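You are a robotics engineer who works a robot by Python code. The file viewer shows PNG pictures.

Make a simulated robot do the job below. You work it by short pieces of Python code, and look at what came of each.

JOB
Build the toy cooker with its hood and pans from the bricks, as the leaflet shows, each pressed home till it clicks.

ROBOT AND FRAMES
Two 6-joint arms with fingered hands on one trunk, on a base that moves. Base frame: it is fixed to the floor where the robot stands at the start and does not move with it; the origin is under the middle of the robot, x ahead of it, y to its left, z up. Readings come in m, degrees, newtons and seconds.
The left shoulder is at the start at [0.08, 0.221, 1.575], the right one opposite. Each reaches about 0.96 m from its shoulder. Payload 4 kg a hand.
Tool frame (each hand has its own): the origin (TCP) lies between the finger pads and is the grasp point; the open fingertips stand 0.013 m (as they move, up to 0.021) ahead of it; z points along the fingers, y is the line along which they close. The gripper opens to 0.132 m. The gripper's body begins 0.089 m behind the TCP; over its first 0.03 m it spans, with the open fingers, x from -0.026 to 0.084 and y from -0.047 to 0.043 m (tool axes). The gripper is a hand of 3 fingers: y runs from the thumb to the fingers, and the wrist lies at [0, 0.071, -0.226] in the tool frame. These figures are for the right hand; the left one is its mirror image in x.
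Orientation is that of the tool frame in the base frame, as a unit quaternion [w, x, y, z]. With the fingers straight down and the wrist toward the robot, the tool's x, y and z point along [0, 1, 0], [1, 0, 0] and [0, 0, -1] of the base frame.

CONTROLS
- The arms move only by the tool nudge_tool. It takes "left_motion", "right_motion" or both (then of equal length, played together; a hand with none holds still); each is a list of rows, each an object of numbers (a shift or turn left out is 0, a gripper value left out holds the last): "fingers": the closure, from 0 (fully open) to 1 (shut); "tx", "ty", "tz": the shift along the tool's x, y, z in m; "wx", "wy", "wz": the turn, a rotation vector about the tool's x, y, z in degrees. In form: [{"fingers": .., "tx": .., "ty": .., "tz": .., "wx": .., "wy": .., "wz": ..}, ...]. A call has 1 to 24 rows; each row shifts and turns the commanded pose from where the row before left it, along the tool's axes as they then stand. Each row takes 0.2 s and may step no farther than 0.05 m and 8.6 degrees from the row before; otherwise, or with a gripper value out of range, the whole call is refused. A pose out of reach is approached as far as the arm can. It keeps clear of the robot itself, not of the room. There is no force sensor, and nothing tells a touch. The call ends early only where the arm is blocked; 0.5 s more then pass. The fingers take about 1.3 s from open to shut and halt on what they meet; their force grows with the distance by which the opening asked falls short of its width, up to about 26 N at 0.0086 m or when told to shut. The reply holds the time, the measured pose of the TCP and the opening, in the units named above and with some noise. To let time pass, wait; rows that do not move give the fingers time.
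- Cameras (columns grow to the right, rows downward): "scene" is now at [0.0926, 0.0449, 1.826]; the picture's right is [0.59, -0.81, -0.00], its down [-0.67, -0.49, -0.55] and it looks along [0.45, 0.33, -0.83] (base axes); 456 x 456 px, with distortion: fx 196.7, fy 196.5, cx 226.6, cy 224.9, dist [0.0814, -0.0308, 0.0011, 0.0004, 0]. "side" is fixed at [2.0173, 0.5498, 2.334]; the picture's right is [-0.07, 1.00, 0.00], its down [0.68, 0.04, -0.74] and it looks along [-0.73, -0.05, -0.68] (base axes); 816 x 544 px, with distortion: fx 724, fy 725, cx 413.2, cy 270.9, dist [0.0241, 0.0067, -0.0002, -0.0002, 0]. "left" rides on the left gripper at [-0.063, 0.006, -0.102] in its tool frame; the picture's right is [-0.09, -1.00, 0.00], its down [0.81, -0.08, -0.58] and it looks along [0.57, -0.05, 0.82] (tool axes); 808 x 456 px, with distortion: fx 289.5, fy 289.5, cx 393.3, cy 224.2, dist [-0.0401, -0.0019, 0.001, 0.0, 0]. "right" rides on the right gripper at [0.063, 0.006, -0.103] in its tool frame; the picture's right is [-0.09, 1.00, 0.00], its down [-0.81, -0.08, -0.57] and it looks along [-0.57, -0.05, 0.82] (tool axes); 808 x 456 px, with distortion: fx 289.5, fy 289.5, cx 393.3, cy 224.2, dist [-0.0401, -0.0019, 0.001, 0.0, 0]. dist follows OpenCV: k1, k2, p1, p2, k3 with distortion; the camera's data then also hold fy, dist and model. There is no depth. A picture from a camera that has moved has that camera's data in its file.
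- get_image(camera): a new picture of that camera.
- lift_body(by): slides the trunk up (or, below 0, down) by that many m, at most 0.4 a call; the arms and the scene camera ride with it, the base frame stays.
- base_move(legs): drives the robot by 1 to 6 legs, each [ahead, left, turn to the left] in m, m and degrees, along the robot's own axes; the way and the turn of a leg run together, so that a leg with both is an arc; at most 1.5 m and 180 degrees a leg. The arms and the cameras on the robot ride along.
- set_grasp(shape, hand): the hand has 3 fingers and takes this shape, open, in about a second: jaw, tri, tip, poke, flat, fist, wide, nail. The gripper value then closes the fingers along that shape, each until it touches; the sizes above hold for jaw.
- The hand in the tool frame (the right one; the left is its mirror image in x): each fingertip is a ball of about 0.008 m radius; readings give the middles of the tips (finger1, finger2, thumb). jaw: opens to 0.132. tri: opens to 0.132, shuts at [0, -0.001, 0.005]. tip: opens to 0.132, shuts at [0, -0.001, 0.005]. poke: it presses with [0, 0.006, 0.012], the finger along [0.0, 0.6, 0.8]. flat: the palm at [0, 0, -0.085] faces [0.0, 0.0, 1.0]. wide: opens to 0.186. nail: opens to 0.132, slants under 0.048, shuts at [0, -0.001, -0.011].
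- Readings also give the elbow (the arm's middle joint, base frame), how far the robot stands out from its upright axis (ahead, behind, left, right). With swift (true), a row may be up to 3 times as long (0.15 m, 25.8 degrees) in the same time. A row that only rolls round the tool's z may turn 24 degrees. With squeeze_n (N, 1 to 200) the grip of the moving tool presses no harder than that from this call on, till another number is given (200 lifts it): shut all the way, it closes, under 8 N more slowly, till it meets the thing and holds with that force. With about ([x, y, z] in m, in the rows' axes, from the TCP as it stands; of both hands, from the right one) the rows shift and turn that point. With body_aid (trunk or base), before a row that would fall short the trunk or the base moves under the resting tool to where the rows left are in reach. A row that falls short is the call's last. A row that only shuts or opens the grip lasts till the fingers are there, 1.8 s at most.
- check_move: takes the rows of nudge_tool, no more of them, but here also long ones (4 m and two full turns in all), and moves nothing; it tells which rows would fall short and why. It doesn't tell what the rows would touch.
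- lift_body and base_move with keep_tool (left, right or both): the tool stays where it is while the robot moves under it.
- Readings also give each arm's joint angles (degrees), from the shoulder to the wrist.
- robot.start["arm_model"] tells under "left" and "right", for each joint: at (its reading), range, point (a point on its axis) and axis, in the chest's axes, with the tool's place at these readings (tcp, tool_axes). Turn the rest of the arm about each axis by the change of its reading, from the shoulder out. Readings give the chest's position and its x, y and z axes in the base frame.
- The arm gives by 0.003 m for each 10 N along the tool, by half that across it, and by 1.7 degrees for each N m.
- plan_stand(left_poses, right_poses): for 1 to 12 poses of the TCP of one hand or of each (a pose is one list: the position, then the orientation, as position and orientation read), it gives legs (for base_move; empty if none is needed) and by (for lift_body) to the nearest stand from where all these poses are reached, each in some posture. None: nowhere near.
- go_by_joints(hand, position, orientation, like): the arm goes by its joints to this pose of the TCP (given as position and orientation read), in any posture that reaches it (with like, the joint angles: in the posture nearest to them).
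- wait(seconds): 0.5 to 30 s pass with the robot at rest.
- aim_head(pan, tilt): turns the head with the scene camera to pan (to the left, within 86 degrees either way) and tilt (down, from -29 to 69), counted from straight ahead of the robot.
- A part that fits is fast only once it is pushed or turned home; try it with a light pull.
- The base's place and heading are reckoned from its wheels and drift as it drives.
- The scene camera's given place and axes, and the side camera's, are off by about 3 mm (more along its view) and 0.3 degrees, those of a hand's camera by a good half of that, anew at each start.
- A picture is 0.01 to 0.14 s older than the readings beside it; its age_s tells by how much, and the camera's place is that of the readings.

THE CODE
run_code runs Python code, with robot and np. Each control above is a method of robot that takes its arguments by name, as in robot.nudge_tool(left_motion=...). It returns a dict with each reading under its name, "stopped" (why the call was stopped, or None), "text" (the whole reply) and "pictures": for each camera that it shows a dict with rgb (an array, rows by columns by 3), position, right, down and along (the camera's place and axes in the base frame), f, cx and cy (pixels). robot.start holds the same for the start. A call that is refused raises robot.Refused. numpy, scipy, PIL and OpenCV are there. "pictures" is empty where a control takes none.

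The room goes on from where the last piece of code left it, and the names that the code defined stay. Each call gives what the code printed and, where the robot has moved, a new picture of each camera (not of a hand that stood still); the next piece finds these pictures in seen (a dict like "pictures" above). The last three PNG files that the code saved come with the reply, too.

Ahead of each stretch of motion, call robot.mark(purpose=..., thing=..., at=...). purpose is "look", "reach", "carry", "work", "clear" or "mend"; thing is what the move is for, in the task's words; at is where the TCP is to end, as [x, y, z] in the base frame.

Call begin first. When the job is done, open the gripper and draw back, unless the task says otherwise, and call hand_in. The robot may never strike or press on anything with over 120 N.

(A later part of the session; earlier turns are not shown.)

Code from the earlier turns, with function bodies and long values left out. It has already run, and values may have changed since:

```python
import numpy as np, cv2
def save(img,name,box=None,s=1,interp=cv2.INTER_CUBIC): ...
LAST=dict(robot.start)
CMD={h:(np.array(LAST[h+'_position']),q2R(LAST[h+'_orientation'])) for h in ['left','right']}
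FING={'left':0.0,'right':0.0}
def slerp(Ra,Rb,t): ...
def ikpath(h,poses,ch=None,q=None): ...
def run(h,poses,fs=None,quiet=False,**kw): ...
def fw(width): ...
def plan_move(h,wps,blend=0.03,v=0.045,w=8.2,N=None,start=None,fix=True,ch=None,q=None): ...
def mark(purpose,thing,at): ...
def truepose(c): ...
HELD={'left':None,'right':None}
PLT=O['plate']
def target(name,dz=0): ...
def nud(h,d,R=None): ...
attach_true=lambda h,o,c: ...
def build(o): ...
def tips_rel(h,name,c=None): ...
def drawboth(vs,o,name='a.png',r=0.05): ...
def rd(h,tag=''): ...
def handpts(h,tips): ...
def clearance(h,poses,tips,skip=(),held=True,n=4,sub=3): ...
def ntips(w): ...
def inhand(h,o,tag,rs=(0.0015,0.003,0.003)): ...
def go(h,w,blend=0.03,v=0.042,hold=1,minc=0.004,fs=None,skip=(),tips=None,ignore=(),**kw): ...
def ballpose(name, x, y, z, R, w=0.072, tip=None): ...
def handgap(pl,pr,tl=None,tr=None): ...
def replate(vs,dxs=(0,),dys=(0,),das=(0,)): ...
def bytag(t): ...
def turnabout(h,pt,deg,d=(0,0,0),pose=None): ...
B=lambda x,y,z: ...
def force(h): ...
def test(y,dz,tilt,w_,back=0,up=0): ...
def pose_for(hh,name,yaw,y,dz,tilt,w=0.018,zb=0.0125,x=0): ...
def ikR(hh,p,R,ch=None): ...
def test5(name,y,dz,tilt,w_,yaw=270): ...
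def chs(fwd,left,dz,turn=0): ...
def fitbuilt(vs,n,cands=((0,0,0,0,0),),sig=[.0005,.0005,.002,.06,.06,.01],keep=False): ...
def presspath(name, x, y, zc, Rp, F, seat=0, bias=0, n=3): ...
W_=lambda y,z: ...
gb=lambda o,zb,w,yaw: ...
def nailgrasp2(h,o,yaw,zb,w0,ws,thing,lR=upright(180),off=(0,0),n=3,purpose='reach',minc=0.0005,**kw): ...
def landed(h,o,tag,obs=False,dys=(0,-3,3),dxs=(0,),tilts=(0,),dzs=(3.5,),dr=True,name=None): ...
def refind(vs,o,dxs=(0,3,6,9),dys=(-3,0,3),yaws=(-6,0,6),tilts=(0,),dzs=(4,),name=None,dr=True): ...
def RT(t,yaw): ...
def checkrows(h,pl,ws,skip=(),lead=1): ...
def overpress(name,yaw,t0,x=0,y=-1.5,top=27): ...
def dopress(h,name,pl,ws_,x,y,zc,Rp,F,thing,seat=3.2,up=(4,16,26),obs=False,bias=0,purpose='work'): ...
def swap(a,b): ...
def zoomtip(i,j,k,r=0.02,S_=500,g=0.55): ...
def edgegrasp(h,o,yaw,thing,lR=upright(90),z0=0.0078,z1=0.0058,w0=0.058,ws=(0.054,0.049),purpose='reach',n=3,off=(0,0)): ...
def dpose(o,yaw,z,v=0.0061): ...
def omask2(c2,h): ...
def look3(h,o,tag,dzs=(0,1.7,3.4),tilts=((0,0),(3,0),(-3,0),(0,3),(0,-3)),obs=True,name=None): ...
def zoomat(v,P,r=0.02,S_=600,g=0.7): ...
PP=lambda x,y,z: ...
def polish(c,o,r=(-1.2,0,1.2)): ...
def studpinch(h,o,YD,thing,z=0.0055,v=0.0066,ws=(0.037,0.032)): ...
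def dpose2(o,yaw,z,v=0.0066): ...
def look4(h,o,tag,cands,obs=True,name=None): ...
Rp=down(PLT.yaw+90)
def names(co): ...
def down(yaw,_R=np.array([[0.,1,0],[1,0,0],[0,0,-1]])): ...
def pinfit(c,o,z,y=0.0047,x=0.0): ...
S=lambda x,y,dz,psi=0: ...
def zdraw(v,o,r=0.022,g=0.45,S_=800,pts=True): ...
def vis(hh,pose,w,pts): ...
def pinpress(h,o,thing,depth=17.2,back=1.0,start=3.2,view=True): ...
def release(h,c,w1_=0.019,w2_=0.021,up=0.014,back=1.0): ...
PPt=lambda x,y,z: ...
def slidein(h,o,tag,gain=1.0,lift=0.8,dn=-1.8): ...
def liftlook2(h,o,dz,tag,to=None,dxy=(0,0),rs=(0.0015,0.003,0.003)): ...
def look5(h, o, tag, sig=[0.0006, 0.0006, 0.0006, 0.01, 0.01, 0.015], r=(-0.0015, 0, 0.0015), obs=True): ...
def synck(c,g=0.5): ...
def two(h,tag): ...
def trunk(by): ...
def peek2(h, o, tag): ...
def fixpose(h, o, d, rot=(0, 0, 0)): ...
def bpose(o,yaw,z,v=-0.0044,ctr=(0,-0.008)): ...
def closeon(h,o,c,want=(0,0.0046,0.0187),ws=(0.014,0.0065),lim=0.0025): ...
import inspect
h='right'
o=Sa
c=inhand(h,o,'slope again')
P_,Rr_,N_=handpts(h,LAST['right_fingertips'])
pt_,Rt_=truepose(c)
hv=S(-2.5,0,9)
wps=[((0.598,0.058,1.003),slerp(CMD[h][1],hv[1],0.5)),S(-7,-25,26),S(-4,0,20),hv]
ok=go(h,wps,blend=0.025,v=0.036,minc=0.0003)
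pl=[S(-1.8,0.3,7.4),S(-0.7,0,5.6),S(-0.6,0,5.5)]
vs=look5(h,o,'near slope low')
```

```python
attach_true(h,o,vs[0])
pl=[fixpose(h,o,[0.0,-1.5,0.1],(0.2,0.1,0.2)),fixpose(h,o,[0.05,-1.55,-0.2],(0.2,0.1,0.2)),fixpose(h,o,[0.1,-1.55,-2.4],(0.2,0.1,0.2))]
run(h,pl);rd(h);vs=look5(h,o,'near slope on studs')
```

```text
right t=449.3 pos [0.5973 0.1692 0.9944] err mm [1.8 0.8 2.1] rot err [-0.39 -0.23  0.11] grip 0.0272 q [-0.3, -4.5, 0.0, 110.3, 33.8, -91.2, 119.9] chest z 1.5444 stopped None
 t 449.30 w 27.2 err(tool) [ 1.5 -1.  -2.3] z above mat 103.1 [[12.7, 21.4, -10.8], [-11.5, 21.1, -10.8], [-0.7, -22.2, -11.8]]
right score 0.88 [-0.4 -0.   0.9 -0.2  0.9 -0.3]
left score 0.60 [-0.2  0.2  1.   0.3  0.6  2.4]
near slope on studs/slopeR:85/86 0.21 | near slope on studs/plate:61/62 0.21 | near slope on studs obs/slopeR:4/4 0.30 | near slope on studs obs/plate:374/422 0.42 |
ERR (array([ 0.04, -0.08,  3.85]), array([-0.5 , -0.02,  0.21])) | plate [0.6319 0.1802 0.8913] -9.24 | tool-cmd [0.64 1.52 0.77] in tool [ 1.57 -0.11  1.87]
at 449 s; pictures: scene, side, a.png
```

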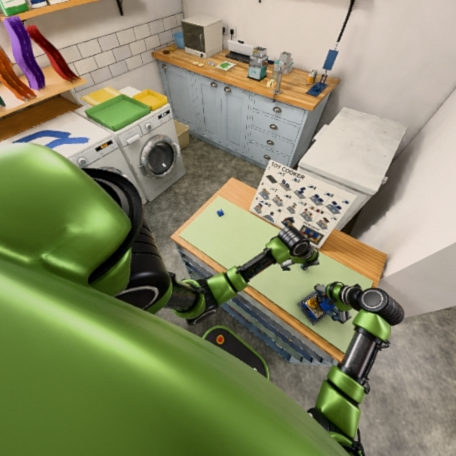

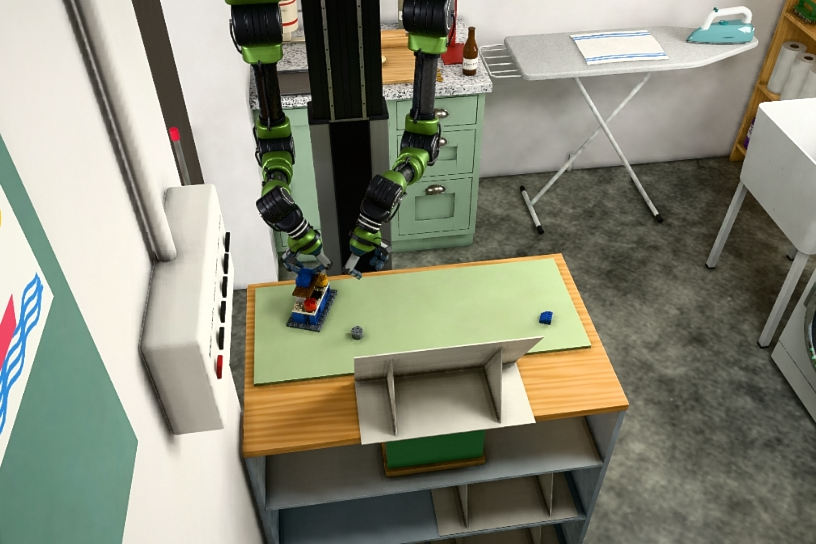

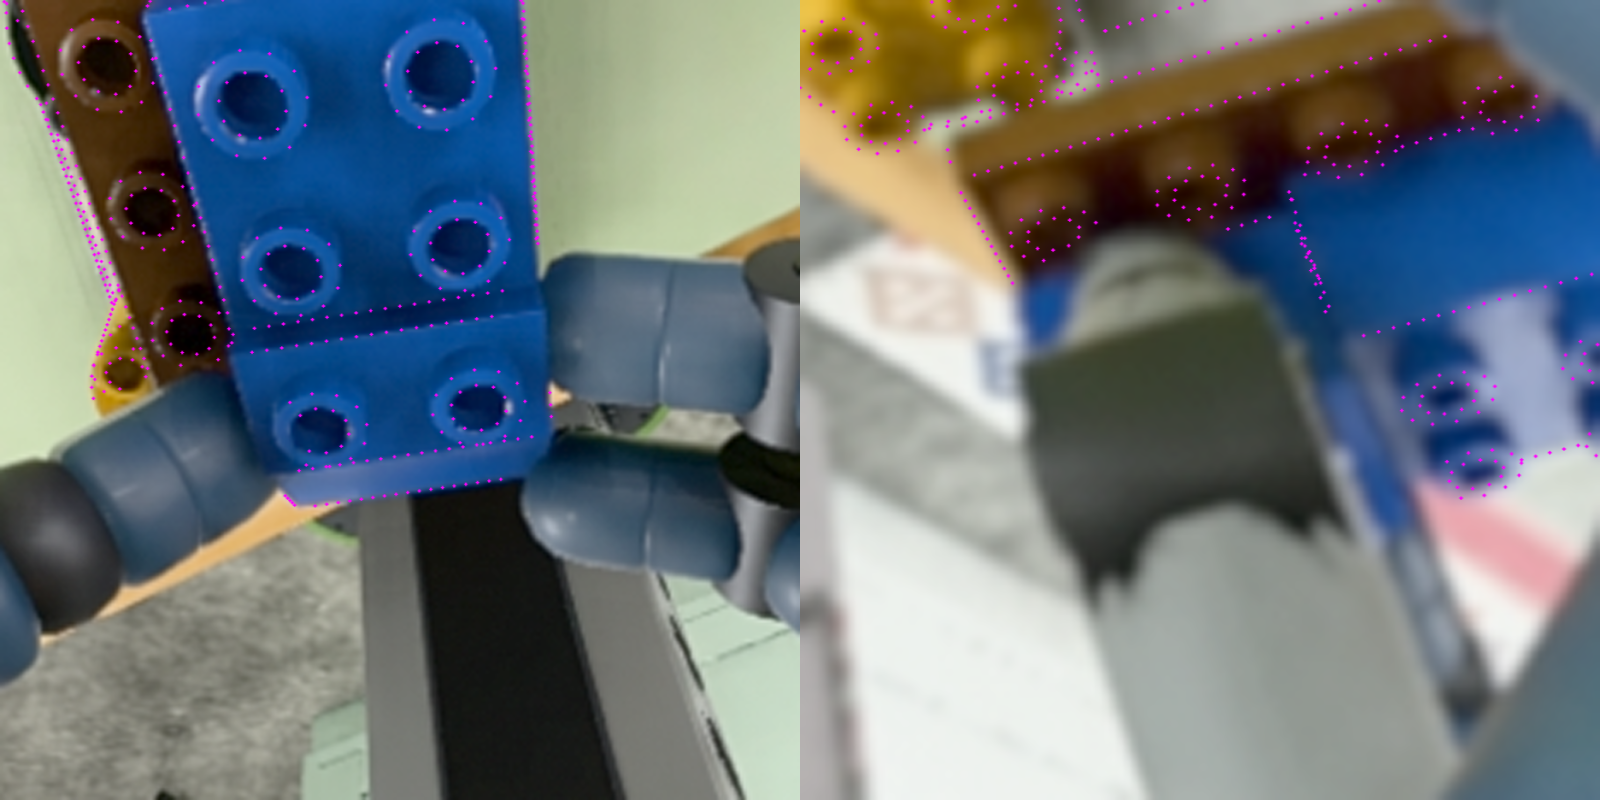

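```python
attach_true(h,o,vs[0]);P0n=CMD[h]
pl=[nud(h,[0,0,-2.5]),nud(h,[0,0,-5]),nud(h,[0,0,-7.0])]
mark('work','near blue slope brick of the hood',pl[-1][0]);run(h,pl,quiet=True);rd(h);print('F %.0f'%force(h))
vs=look5(h,o,'near slope pressed in grip',sig=[.001,.001,.002,.03,.03,.02]);tips_rel(h,o.name,vs[0])
```

```text
t 450.40 w 28.9 err(tool) [ 2.5 -0.9 -5.8] z above mat 99.6 [[12.2, 22.2, -12.4], [-12.0, 21.8, -13.0], [-0.3, -22.1, -12.9]]
F 19
right score 0.89 [ 0.1  0.6  0.9  0.2 -0.4  1.6]
left score 0.60 [-0.2  0.3  0.7  0.5 -0.2  3.4]
near slope pressed in grip/slopeR:68/86 0.20 | near slope pressed in grip/plate:26/26 0.25 | near slope pressed in grip obs/slopeR:2/2 1.76 | near slope pressed in grip obs/plate:380/427 0.40 |
ERR (array([ 0.07, -0.11,  1.44]), array([-0.25,  2.67, -0.01])) | plate [0.6325 0.1801 0.8913] -9.08 | tool-cmd [1.15 1.48 3.93] in tool [1.62 0.08 0.44]
tips rel slot [array([ 10.3, -21.9,  15.1]), array([-13.8, -20.4,  16.8]), array([-0.3, 22.9, 13.5])]
at 450 s; pictures: scene, right, side, a.png
```

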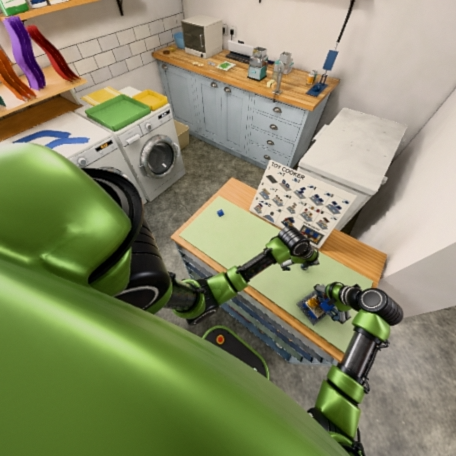

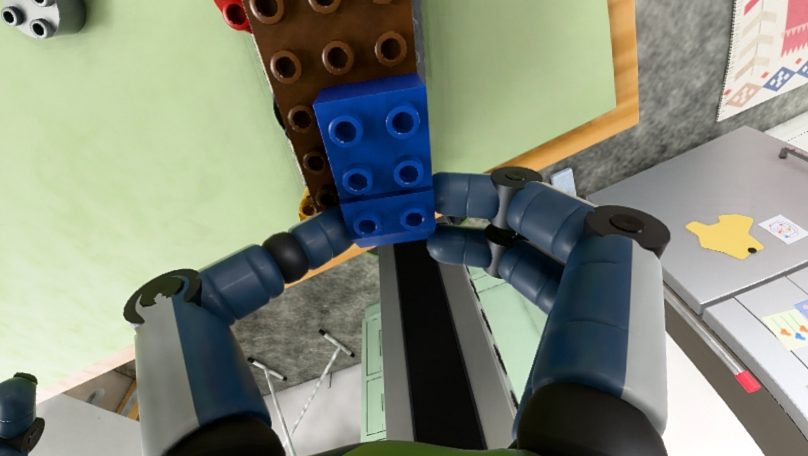

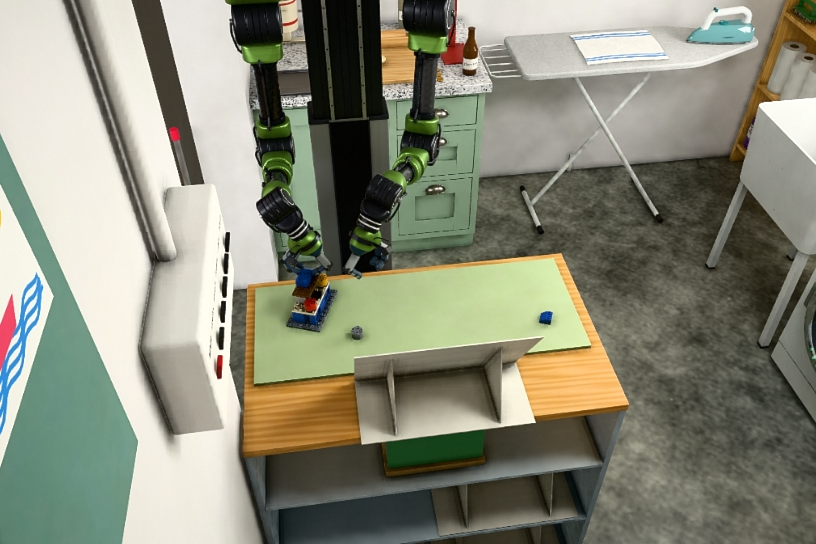

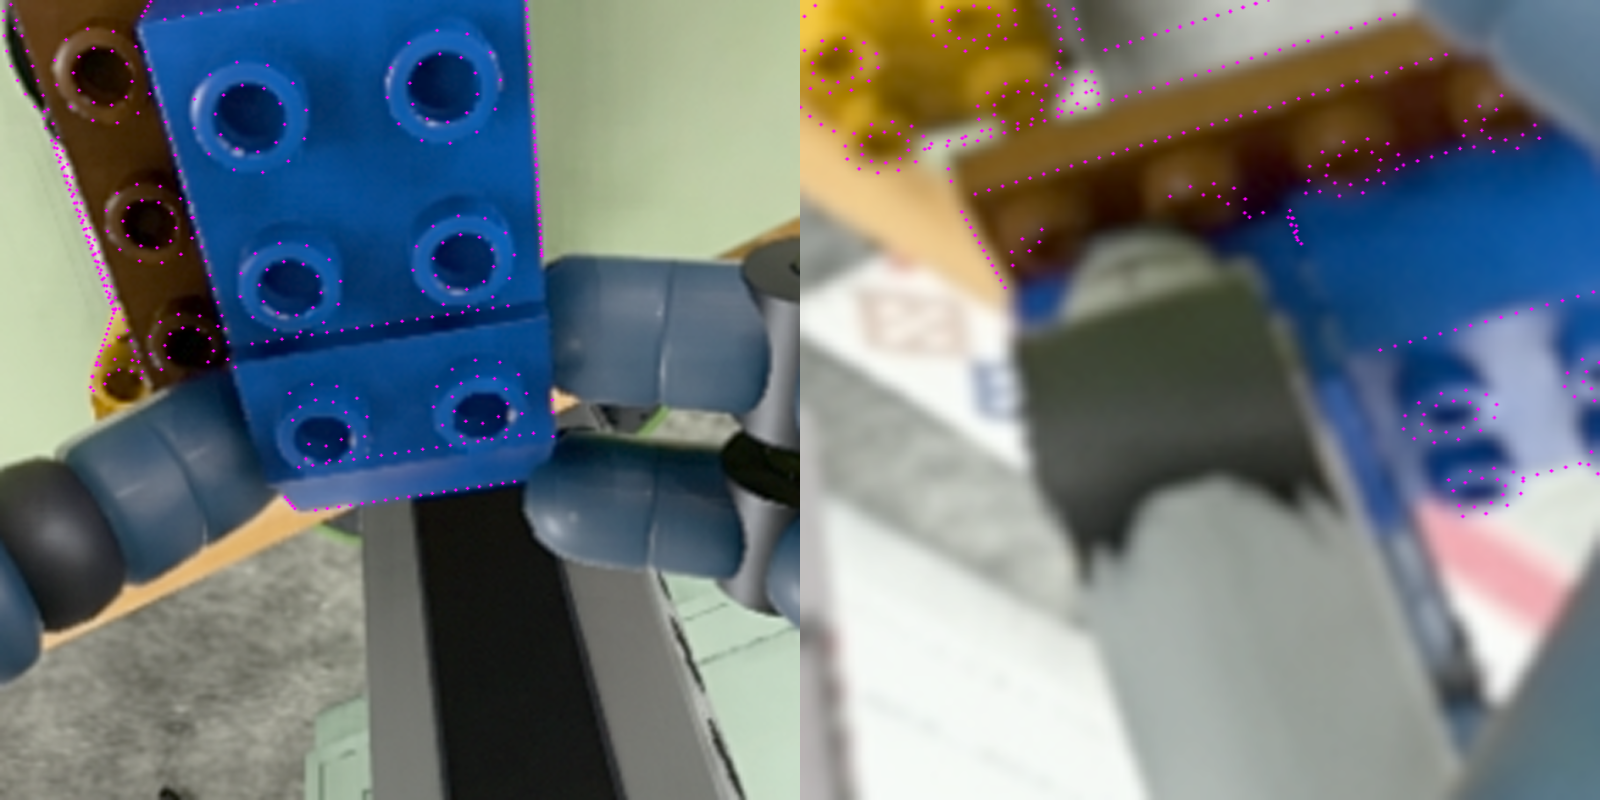

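```python
build(o);HELD_keep=HELD[h]
fitbuilt(vs,o.name,[(0,0,0,0,0),(0,1.6,0,0,0),(0,3.2,0,0,0),(0,1.6,0,4,0),(0,1.6,0,-4,0)],sig=[.0002,.0002,.003,.06,.06,.004],keep=True)
save(np.concatenate([zdraw(vs[0],o,pts=q,S_=700,g=0.7,r=0.026) for q in (False,True)],1),'a.png')
print(Rp.round(3),np.degrees(np.arccos(-Rp[2,2])))
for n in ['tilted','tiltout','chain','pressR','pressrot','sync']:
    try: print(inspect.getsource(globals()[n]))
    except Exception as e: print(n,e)
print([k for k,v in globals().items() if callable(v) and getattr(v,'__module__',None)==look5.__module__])
```

```text
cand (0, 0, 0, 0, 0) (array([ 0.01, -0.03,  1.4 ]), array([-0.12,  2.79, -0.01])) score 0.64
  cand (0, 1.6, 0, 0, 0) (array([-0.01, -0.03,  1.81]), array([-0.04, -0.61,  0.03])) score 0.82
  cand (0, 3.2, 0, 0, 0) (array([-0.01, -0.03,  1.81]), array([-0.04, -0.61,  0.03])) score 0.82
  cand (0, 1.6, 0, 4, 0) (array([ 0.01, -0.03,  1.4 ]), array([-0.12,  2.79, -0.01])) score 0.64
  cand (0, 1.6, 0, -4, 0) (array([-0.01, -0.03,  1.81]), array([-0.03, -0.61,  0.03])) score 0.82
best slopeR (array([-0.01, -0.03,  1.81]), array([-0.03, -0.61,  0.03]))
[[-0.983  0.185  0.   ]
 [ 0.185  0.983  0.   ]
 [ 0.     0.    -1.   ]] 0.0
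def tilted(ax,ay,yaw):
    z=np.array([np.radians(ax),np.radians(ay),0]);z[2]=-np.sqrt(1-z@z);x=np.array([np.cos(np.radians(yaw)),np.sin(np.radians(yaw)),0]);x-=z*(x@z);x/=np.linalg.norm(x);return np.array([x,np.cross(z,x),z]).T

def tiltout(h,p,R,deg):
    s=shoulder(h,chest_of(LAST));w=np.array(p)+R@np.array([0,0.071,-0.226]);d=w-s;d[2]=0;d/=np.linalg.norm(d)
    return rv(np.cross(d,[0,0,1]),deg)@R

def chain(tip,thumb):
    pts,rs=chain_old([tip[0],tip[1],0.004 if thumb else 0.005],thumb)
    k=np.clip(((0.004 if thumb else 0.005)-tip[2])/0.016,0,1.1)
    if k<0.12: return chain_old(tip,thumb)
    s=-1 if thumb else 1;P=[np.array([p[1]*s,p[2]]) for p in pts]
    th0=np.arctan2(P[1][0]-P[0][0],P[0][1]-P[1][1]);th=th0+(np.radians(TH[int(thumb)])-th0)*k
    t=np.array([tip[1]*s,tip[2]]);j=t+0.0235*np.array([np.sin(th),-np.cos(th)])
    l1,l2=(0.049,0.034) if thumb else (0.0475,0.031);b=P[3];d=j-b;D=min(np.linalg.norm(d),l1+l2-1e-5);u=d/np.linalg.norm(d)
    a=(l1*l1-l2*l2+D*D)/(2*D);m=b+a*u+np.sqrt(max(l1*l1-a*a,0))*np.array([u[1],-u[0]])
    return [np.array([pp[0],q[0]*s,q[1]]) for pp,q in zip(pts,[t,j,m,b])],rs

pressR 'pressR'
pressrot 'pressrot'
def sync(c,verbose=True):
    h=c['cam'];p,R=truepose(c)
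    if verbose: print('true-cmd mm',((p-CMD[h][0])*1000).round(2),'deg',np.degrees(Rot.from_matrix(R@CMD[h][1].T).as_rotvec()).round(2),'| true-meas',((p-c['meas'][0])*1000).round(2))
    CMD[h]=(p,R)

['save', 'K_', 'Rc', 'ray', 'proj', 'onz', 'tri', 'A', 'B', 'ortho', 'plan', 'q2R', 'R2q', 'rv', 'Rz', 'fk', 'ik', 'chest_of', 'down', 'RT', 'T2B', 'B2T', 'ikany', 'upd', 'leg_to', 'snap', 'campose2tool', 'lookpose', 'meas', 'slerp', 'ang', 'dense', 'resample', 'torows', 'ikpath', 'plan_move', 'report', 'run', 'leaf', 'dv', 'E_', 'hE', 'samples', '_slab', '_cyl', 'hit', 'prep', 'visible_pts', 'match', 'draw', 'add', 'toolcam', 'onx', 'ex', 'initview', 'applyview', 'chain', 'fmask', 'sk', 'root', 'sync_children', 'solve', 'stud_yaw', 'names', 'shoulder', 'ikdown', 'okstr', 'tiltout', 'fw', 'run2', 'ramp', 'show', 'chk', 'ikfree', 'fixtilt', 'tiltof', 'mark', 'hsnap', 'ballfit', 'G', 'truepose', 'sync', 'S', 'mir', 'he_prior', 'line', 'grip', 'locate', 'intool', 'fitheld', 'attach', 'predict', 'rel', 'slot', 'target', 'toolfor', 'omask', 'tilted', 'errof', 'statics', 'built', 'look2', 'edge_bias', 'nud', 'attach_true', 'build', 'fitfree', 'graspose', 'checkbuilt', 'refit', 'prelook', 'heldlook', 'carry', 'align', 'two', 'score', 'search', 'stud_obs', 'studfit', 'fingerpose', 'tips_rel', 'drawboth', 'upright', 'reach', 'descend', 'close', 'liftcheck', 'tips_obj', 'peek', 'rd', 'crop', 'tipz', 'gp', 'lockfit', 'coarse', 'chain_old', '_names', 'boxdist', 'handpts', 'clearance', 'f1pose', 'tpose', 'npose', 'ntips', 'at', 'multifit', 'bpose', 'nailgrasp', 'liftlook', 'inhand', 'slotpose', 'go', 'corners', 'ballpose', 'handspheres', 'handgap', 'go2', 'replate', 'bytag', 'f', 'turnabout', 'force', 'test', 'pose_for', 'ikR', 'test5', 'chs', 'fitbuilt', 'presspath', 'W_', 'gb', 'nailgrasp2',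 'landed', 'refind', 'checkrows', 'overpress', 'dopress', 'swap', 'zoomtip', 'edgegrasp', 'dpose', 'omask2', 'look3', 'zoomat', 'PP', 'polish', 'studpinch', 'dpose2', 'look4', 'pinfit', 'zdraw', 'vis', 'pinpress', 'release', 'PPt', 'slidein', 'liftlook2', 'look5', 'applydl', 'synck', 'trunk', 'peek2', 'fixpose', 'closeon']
at 450 s; pictures: a.png
```

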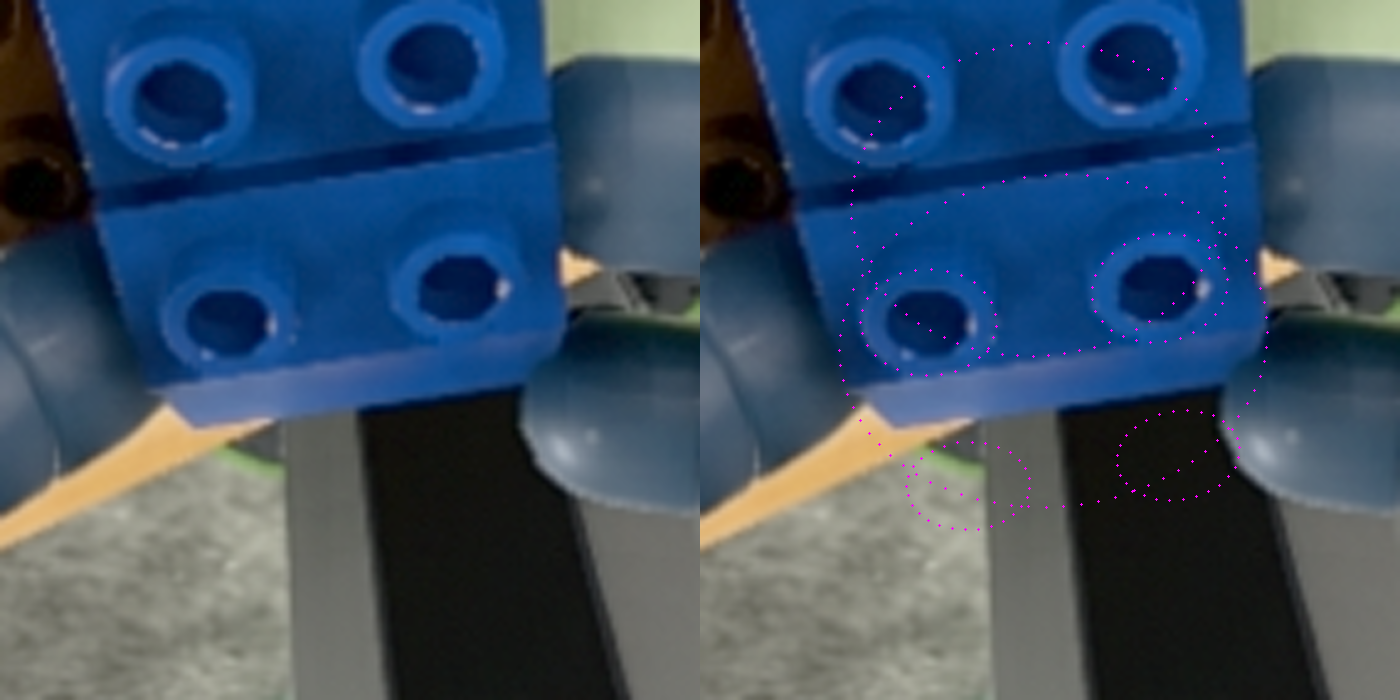

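```python
ty=CMD[h][1][:,1]
pl=[nud(h,[-0.2,0,-2.5]),nud(h,[-0.4,0,-4.5]),nud(h,[-0.5,0,-5.5])]
mark('work','near blue slope brick of the hood',pl[-1][0]);run(h,pl,quiet=True);rd(h);print('F %.0f'%force(h))
vs=two(h,'near slope pressed 2');replate(vs);tips_rel(h,o.name,vs[0]);print('true-cmd',(PLT.R.T@(truepose(vs[0])[0]-CMD[h][0])*1000).round(1))
fitbuilt(vs,o.name,[(0,0,0,0,0),(0,1.0,0,0,0),(0,1.8,0,0,0),(0,1.0,0,3,0),(0,1.0,0,-3,0)],sig=[.0002,.0002,.003,.06,.06,.004],keep=True)
drawboth(vs,o)
```

```text
t 451.50 w 29.6 err(tool) [ 0.4 -1.2 -8.5] z above mat 96.9 [[12.2, 22.2, -12.4], [-12.0, 21.8, -13.0], [0.5, -20.7, -13.4]]
F 28
search plate 0.65 [0.6327 0.1804 0.8913] -9.3
plate [0.6324 0.1804 0.8913] -9.15 score 0.74
tips rel slot [array([ 10.3, -21.8,  13.5]), array([-13.8, -20.2,  15.2]), array([ 0.4, 21.6, 12.5])]
true-cmd [1.5 1.9 7.9]
  cand (0, 0, 0, 0, 0) (array([0.01, 0.  , 0.77]), array([1.7 , 2.14, 0.01])) score 0.64
  cand (0, 1.0, 0, 0, 0) (array([ 0.  , -0.04,  1.18]), array([ 2.21, -0.92,  0.03])) score 0.86
  cand (0, 1.8, 0, 0, 0) (array([ 0.  , -0.04,  1.18]), array([ 2.21, -0.92,  0.03])) score 0.86
  cand (0, 1.0, 0, 3, 0) (array([ 0.01, -0.  ,  0.75]), array([2.16, 2.32, 0.  ])) score 0.69
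  cand (0, 1.0, 0, -3, 0) (array([ 0.  , -0.04,  1.18]), array([ 2.2 , -0.92,  0.03])) score 0.86
best slopeR (array([ 0.  , -0.04,  1.18]), array([ 2.21, -0.92,  0.03]))
at 452 s; pictures: scene, side, a.png
```

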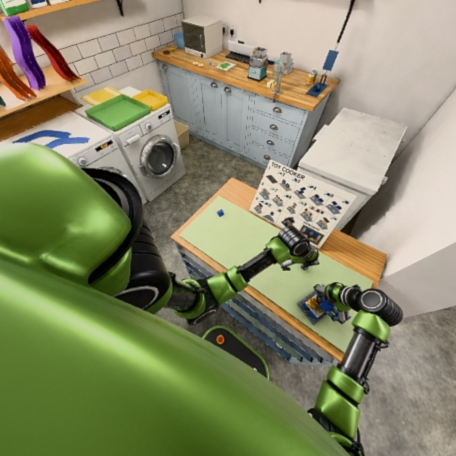

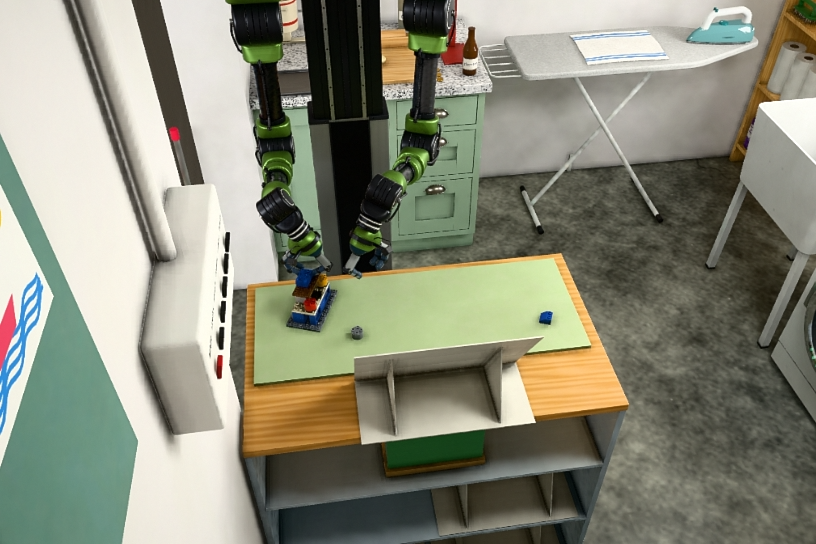

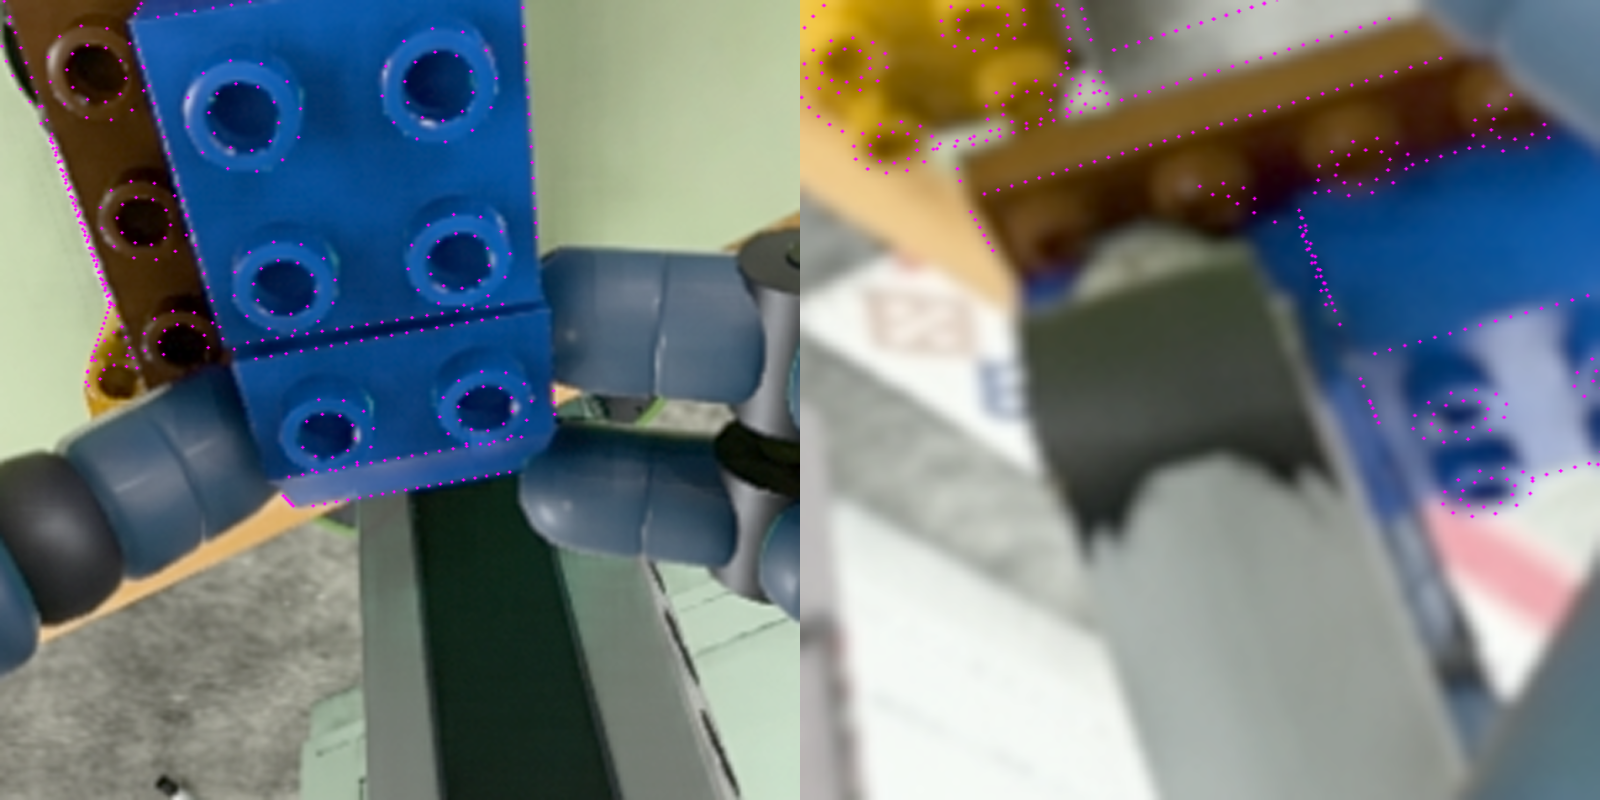

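```python
Rp=down(PLT.yaw+270)
c=vs[0];p_,R_t=truepose(c);pc,Rq=CMD[h];base=np.r_[pc[:2]+0.5*(p_[:2]-pc[:2]),p_[2]]
rl=[(np.r_[pc[:2],(p_[2]+pc[2])/2],Rq),(base+[0,0,0.0015],Rq),(base+[0,0,0.0025],Rq),(base+[0,0,0.004],Rq)]
hv=ballpose(o.name,-9,0.5,31+9,Rp)
pl=rl+[(base+[0,0,0.016],slerp(Rq,Rp,0.2)),(base*0.7+hv[0]*0.3+[0,0,0.024],slerp(Rq,Rp,0.5)),(base*0.25+hv[0]*0.75+[0,0,0.013],slerp(Rq,Rp,0.85)),hv,hv]
ws_=[0.0245,0.0245,0.038,0.041,0.046,0.06,0.072,0.072,0.072]
for q,w_ in zip(pl,ws_): print((PLT.R.T@(q[0]-target(o.name)[0])*1000).round(1),w_)
checkrows(h,pl[3:],ws_[3:]);print(handgap([CMD['left']],pl+presspath(o.name,-9,0.5,31,Rp,36,seat=1.2,bias=2),None,ntips(0.072)))
```

```text
[-3.1 -1.7 -3.5] 0.0245
[-2.3 -0.7  1.9] 0.0245
[-2.3 -0.7  2.9] 0.038
[-2.3 -0.7  4.4] 0.041
[-2.3 -0.7 16.4] 0.046
[-4.3 12.8 37.7] 0.06
[-7.3 33.2 46.6] 0.072
[-9.  44.5 44.7] 0.072
[-9.  44.5 44.7] 0.072
rows clear: brown 0.4 T0.0.00@0 w46 | slopeR 3.0 f0.0.00@0 w41 | b22 6.6 f0.0.00@0 w41 | wh2 12.0 T0.0.00@0 w41 ik 0.0
(np.float64(0.02202762436814064), 11)
at 452 s; pictures: none, as the robot has not moved
```

```python
HELD[h]=None
mark('reach','top of the near blue slope brick',hv[0]);run(h,pl,[None,None]+[fw(w) for w in ws_[2:]],quiet=True);rd(h)
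vs=two(h,'near slope released');replate(vs);tips_rel(h,o.name,vs[0]);print('true-cmd',(PLT.R.T@(truepose(vs[0])[0]-CMD[h][0])*1000).round(1))
fitbuilt(vs,o.name,[(0,0,0,0,0),(0,1.2,2,0,0),(0,1.8,0,0,0),(0,3.2,0,0,0)],sig=[.0002,.0002,.003,.06,.06,.004],keep=True)
drawboth(vs,o)
```

```text
t 453.70 w 72.3 err(tool) [ 1.5 -1.7 -0.6] z above mat 141.3 [[12.0, 44.8, 4.3], [-11.8, 44.8, 4.7], [0.0, -45.4, 3.9]]
search plate 0.63 [0.6325 0.1805 0.8913] -9.6
plate [0.6334 0.181  0.8913] -9.36 score 0.71
tips rel slot [array([ 4. ,  1.4, 40.1]), array([-19.8,   1.4,  39.6]), array([-8.3, 91.6, 40.4])]
true-cmd [ 1.8  2.7 -0.4]
  cand (0, 0, 0, 0, 0) (array([ 0.01, -0.06,  0.9 ]), array([0.83, 1.93, 0.01])) score 0.49
  cand (0, 1.2, 2, 0, 0) (array([-0.05, -0.09,  0.66]), array([ 2.86, -0.98, -0.  ])) score 0.56
  cand (0, 1.8, 0, 0, 0) (array([-0.05, -0.09,  0.66]), array([ 2.86, -0.97, -0.  ])) score 0.56
  cand (0, 3.2, 0, 0, 0) (array([-0.04, -0.09,  0.68]), array([ 2.81, -0.95, -0.  ])) score 0.56
best slopeR (array([-0.05, -0.09,  0.66]), array([ 2.86, -0.97, -0.  ]))
at 454 s; pictures: scene, right, side, a.png
```

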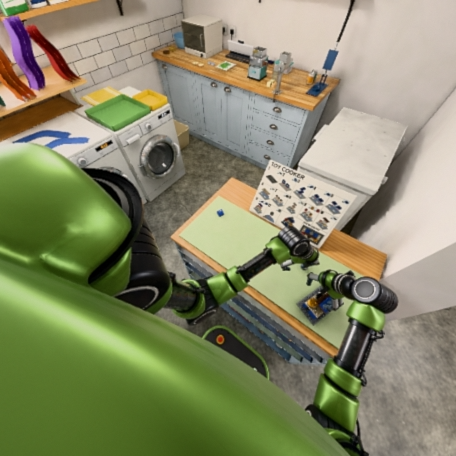

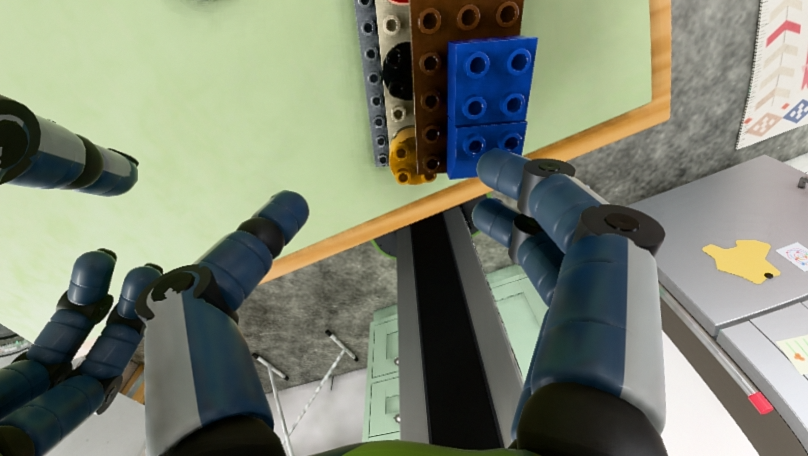

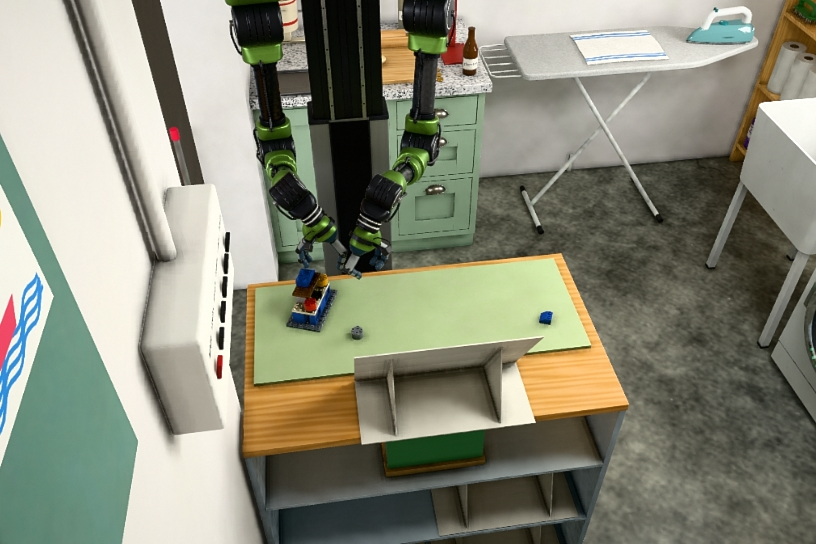

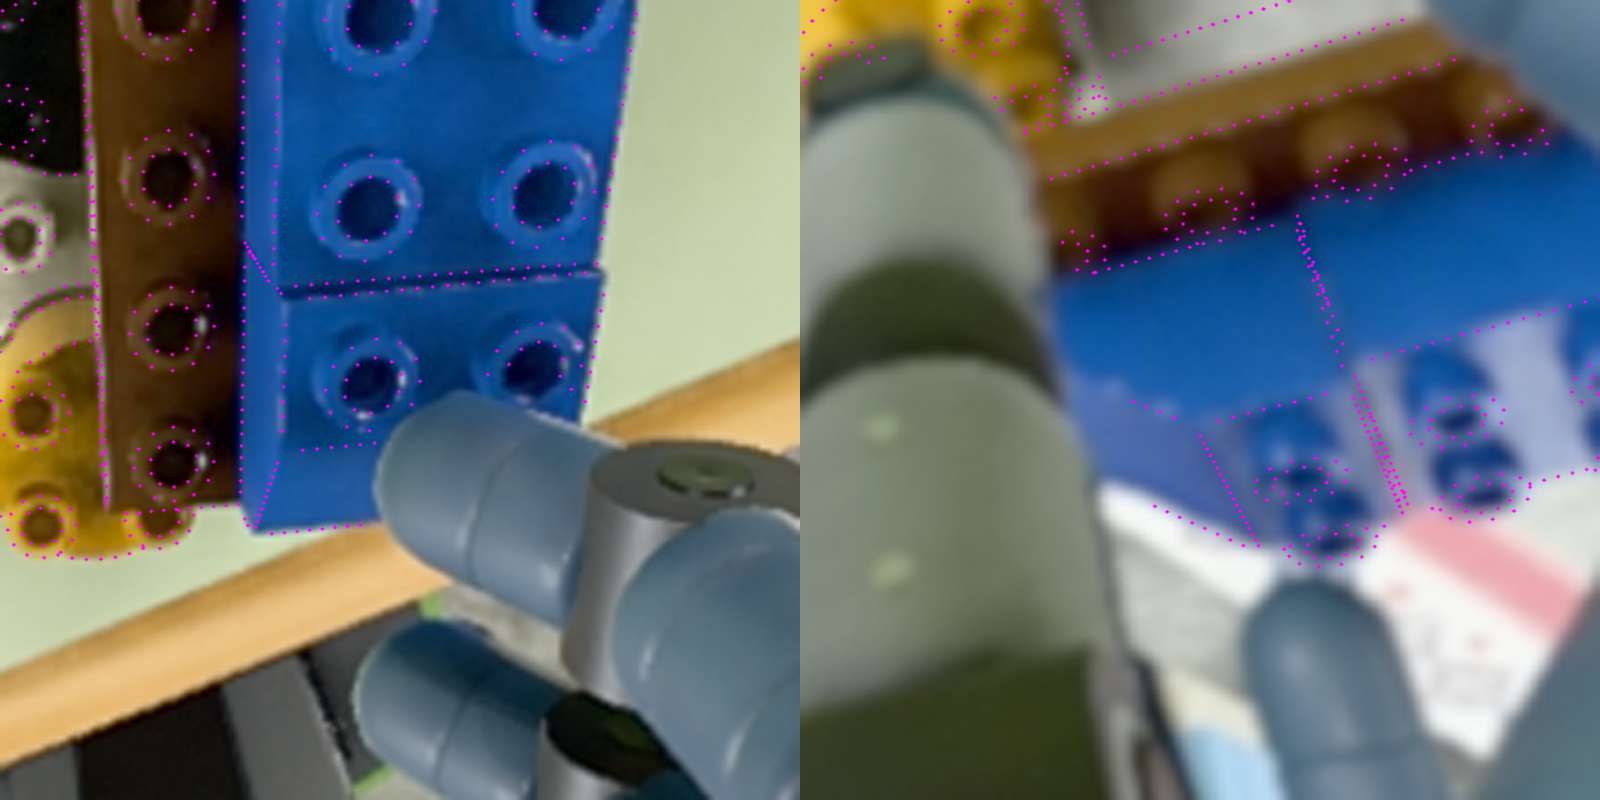

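```python
pc,Rq=CMD[h];ty=Rq[:,1]
def fpress(h,touch,F,seat,sx=0.0,splay=0.15,ts=(0.3,0.6,0.85,1.0)):
    pc,Rq=CMD[h];ty=Rq[:,1];p1=pc+PLT.R@np.array([sx,0,-touch])/1000
    return [(p1+[0,0,0.0005],Rq)]+[(p1-np.array([0,0,(seat+0.36*F)*t/1000])-ty*splay*F*t/1000,Rq) for t in ts]
pp=fpress(h,9.3,36,1.0,sx=-0.3);assert ikpath(h,pp)[1].max()<5e-4
mark('work','near blue slope brick of the hood',pp[-1][0]);run(h,pp,quiet=True);rd(h,'pressed');print('F %.0f'%force(h))
vs=two(h,'near slope finger pressed');replate(vs);tips_rel(h,o.name,vs[0]);print('true-cmd',(PLT.R.T@(truepose(vs[0])[0]-CMD[h][0])*1000).round(1))
fitbuilt(vs,o.name,[(0,0,0,0,0),(0,1.2,2,0,0),(0,1.8,0,0,0)],sig=[.0002,.0002,.003,.06,.06,.004],keep=True)
drawboth(vs,o)
```

```text
pressed t 455.30 w 72.2 err(tool) [  1.9  -0.5 -10.3] z above mat 127.7 [[11.5, 47.5, 4.3], [-11.8, 44.8, 4.7], [0.0, -45.4, 3.9]]
F 34
search plate 0.67 [0.6326 0.1798 0.8913] -9.1
plate [0.6324 0.1806 0.8913] -9.24 score 0.67
tips rel slot [array([ 3.7,  3.4, 27.2]), array([-19.6,   6.2,  26.5]), array([-7.6, 96.3, 24.7])]
true-cmd [1.6 1.5 8.5]
  cand (0, 0, 0, 0, 0) (array([ 0.  , -0.05, -0.22]), array([ 0.56,  0.03, -0.01])) score 0.75
  cand (0, 1.2, 2, 0, 0) (array([-0.06, -0.06, -0.38]), array([ 0.61, -0.77, -0.01])) score 0.70
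  cand (0, 1.8, 0, 0, 0) (array([-0.05, -0.06, -0.38]), array([ 0.63, -0.75,  0.  ])) score 0.70
best slopeR (array([ 0.  , -0.05, -0.22]), array([ 0.56,  0.03, -0.01]))
at 455 s; pictures: scene, right, side, a.png
```

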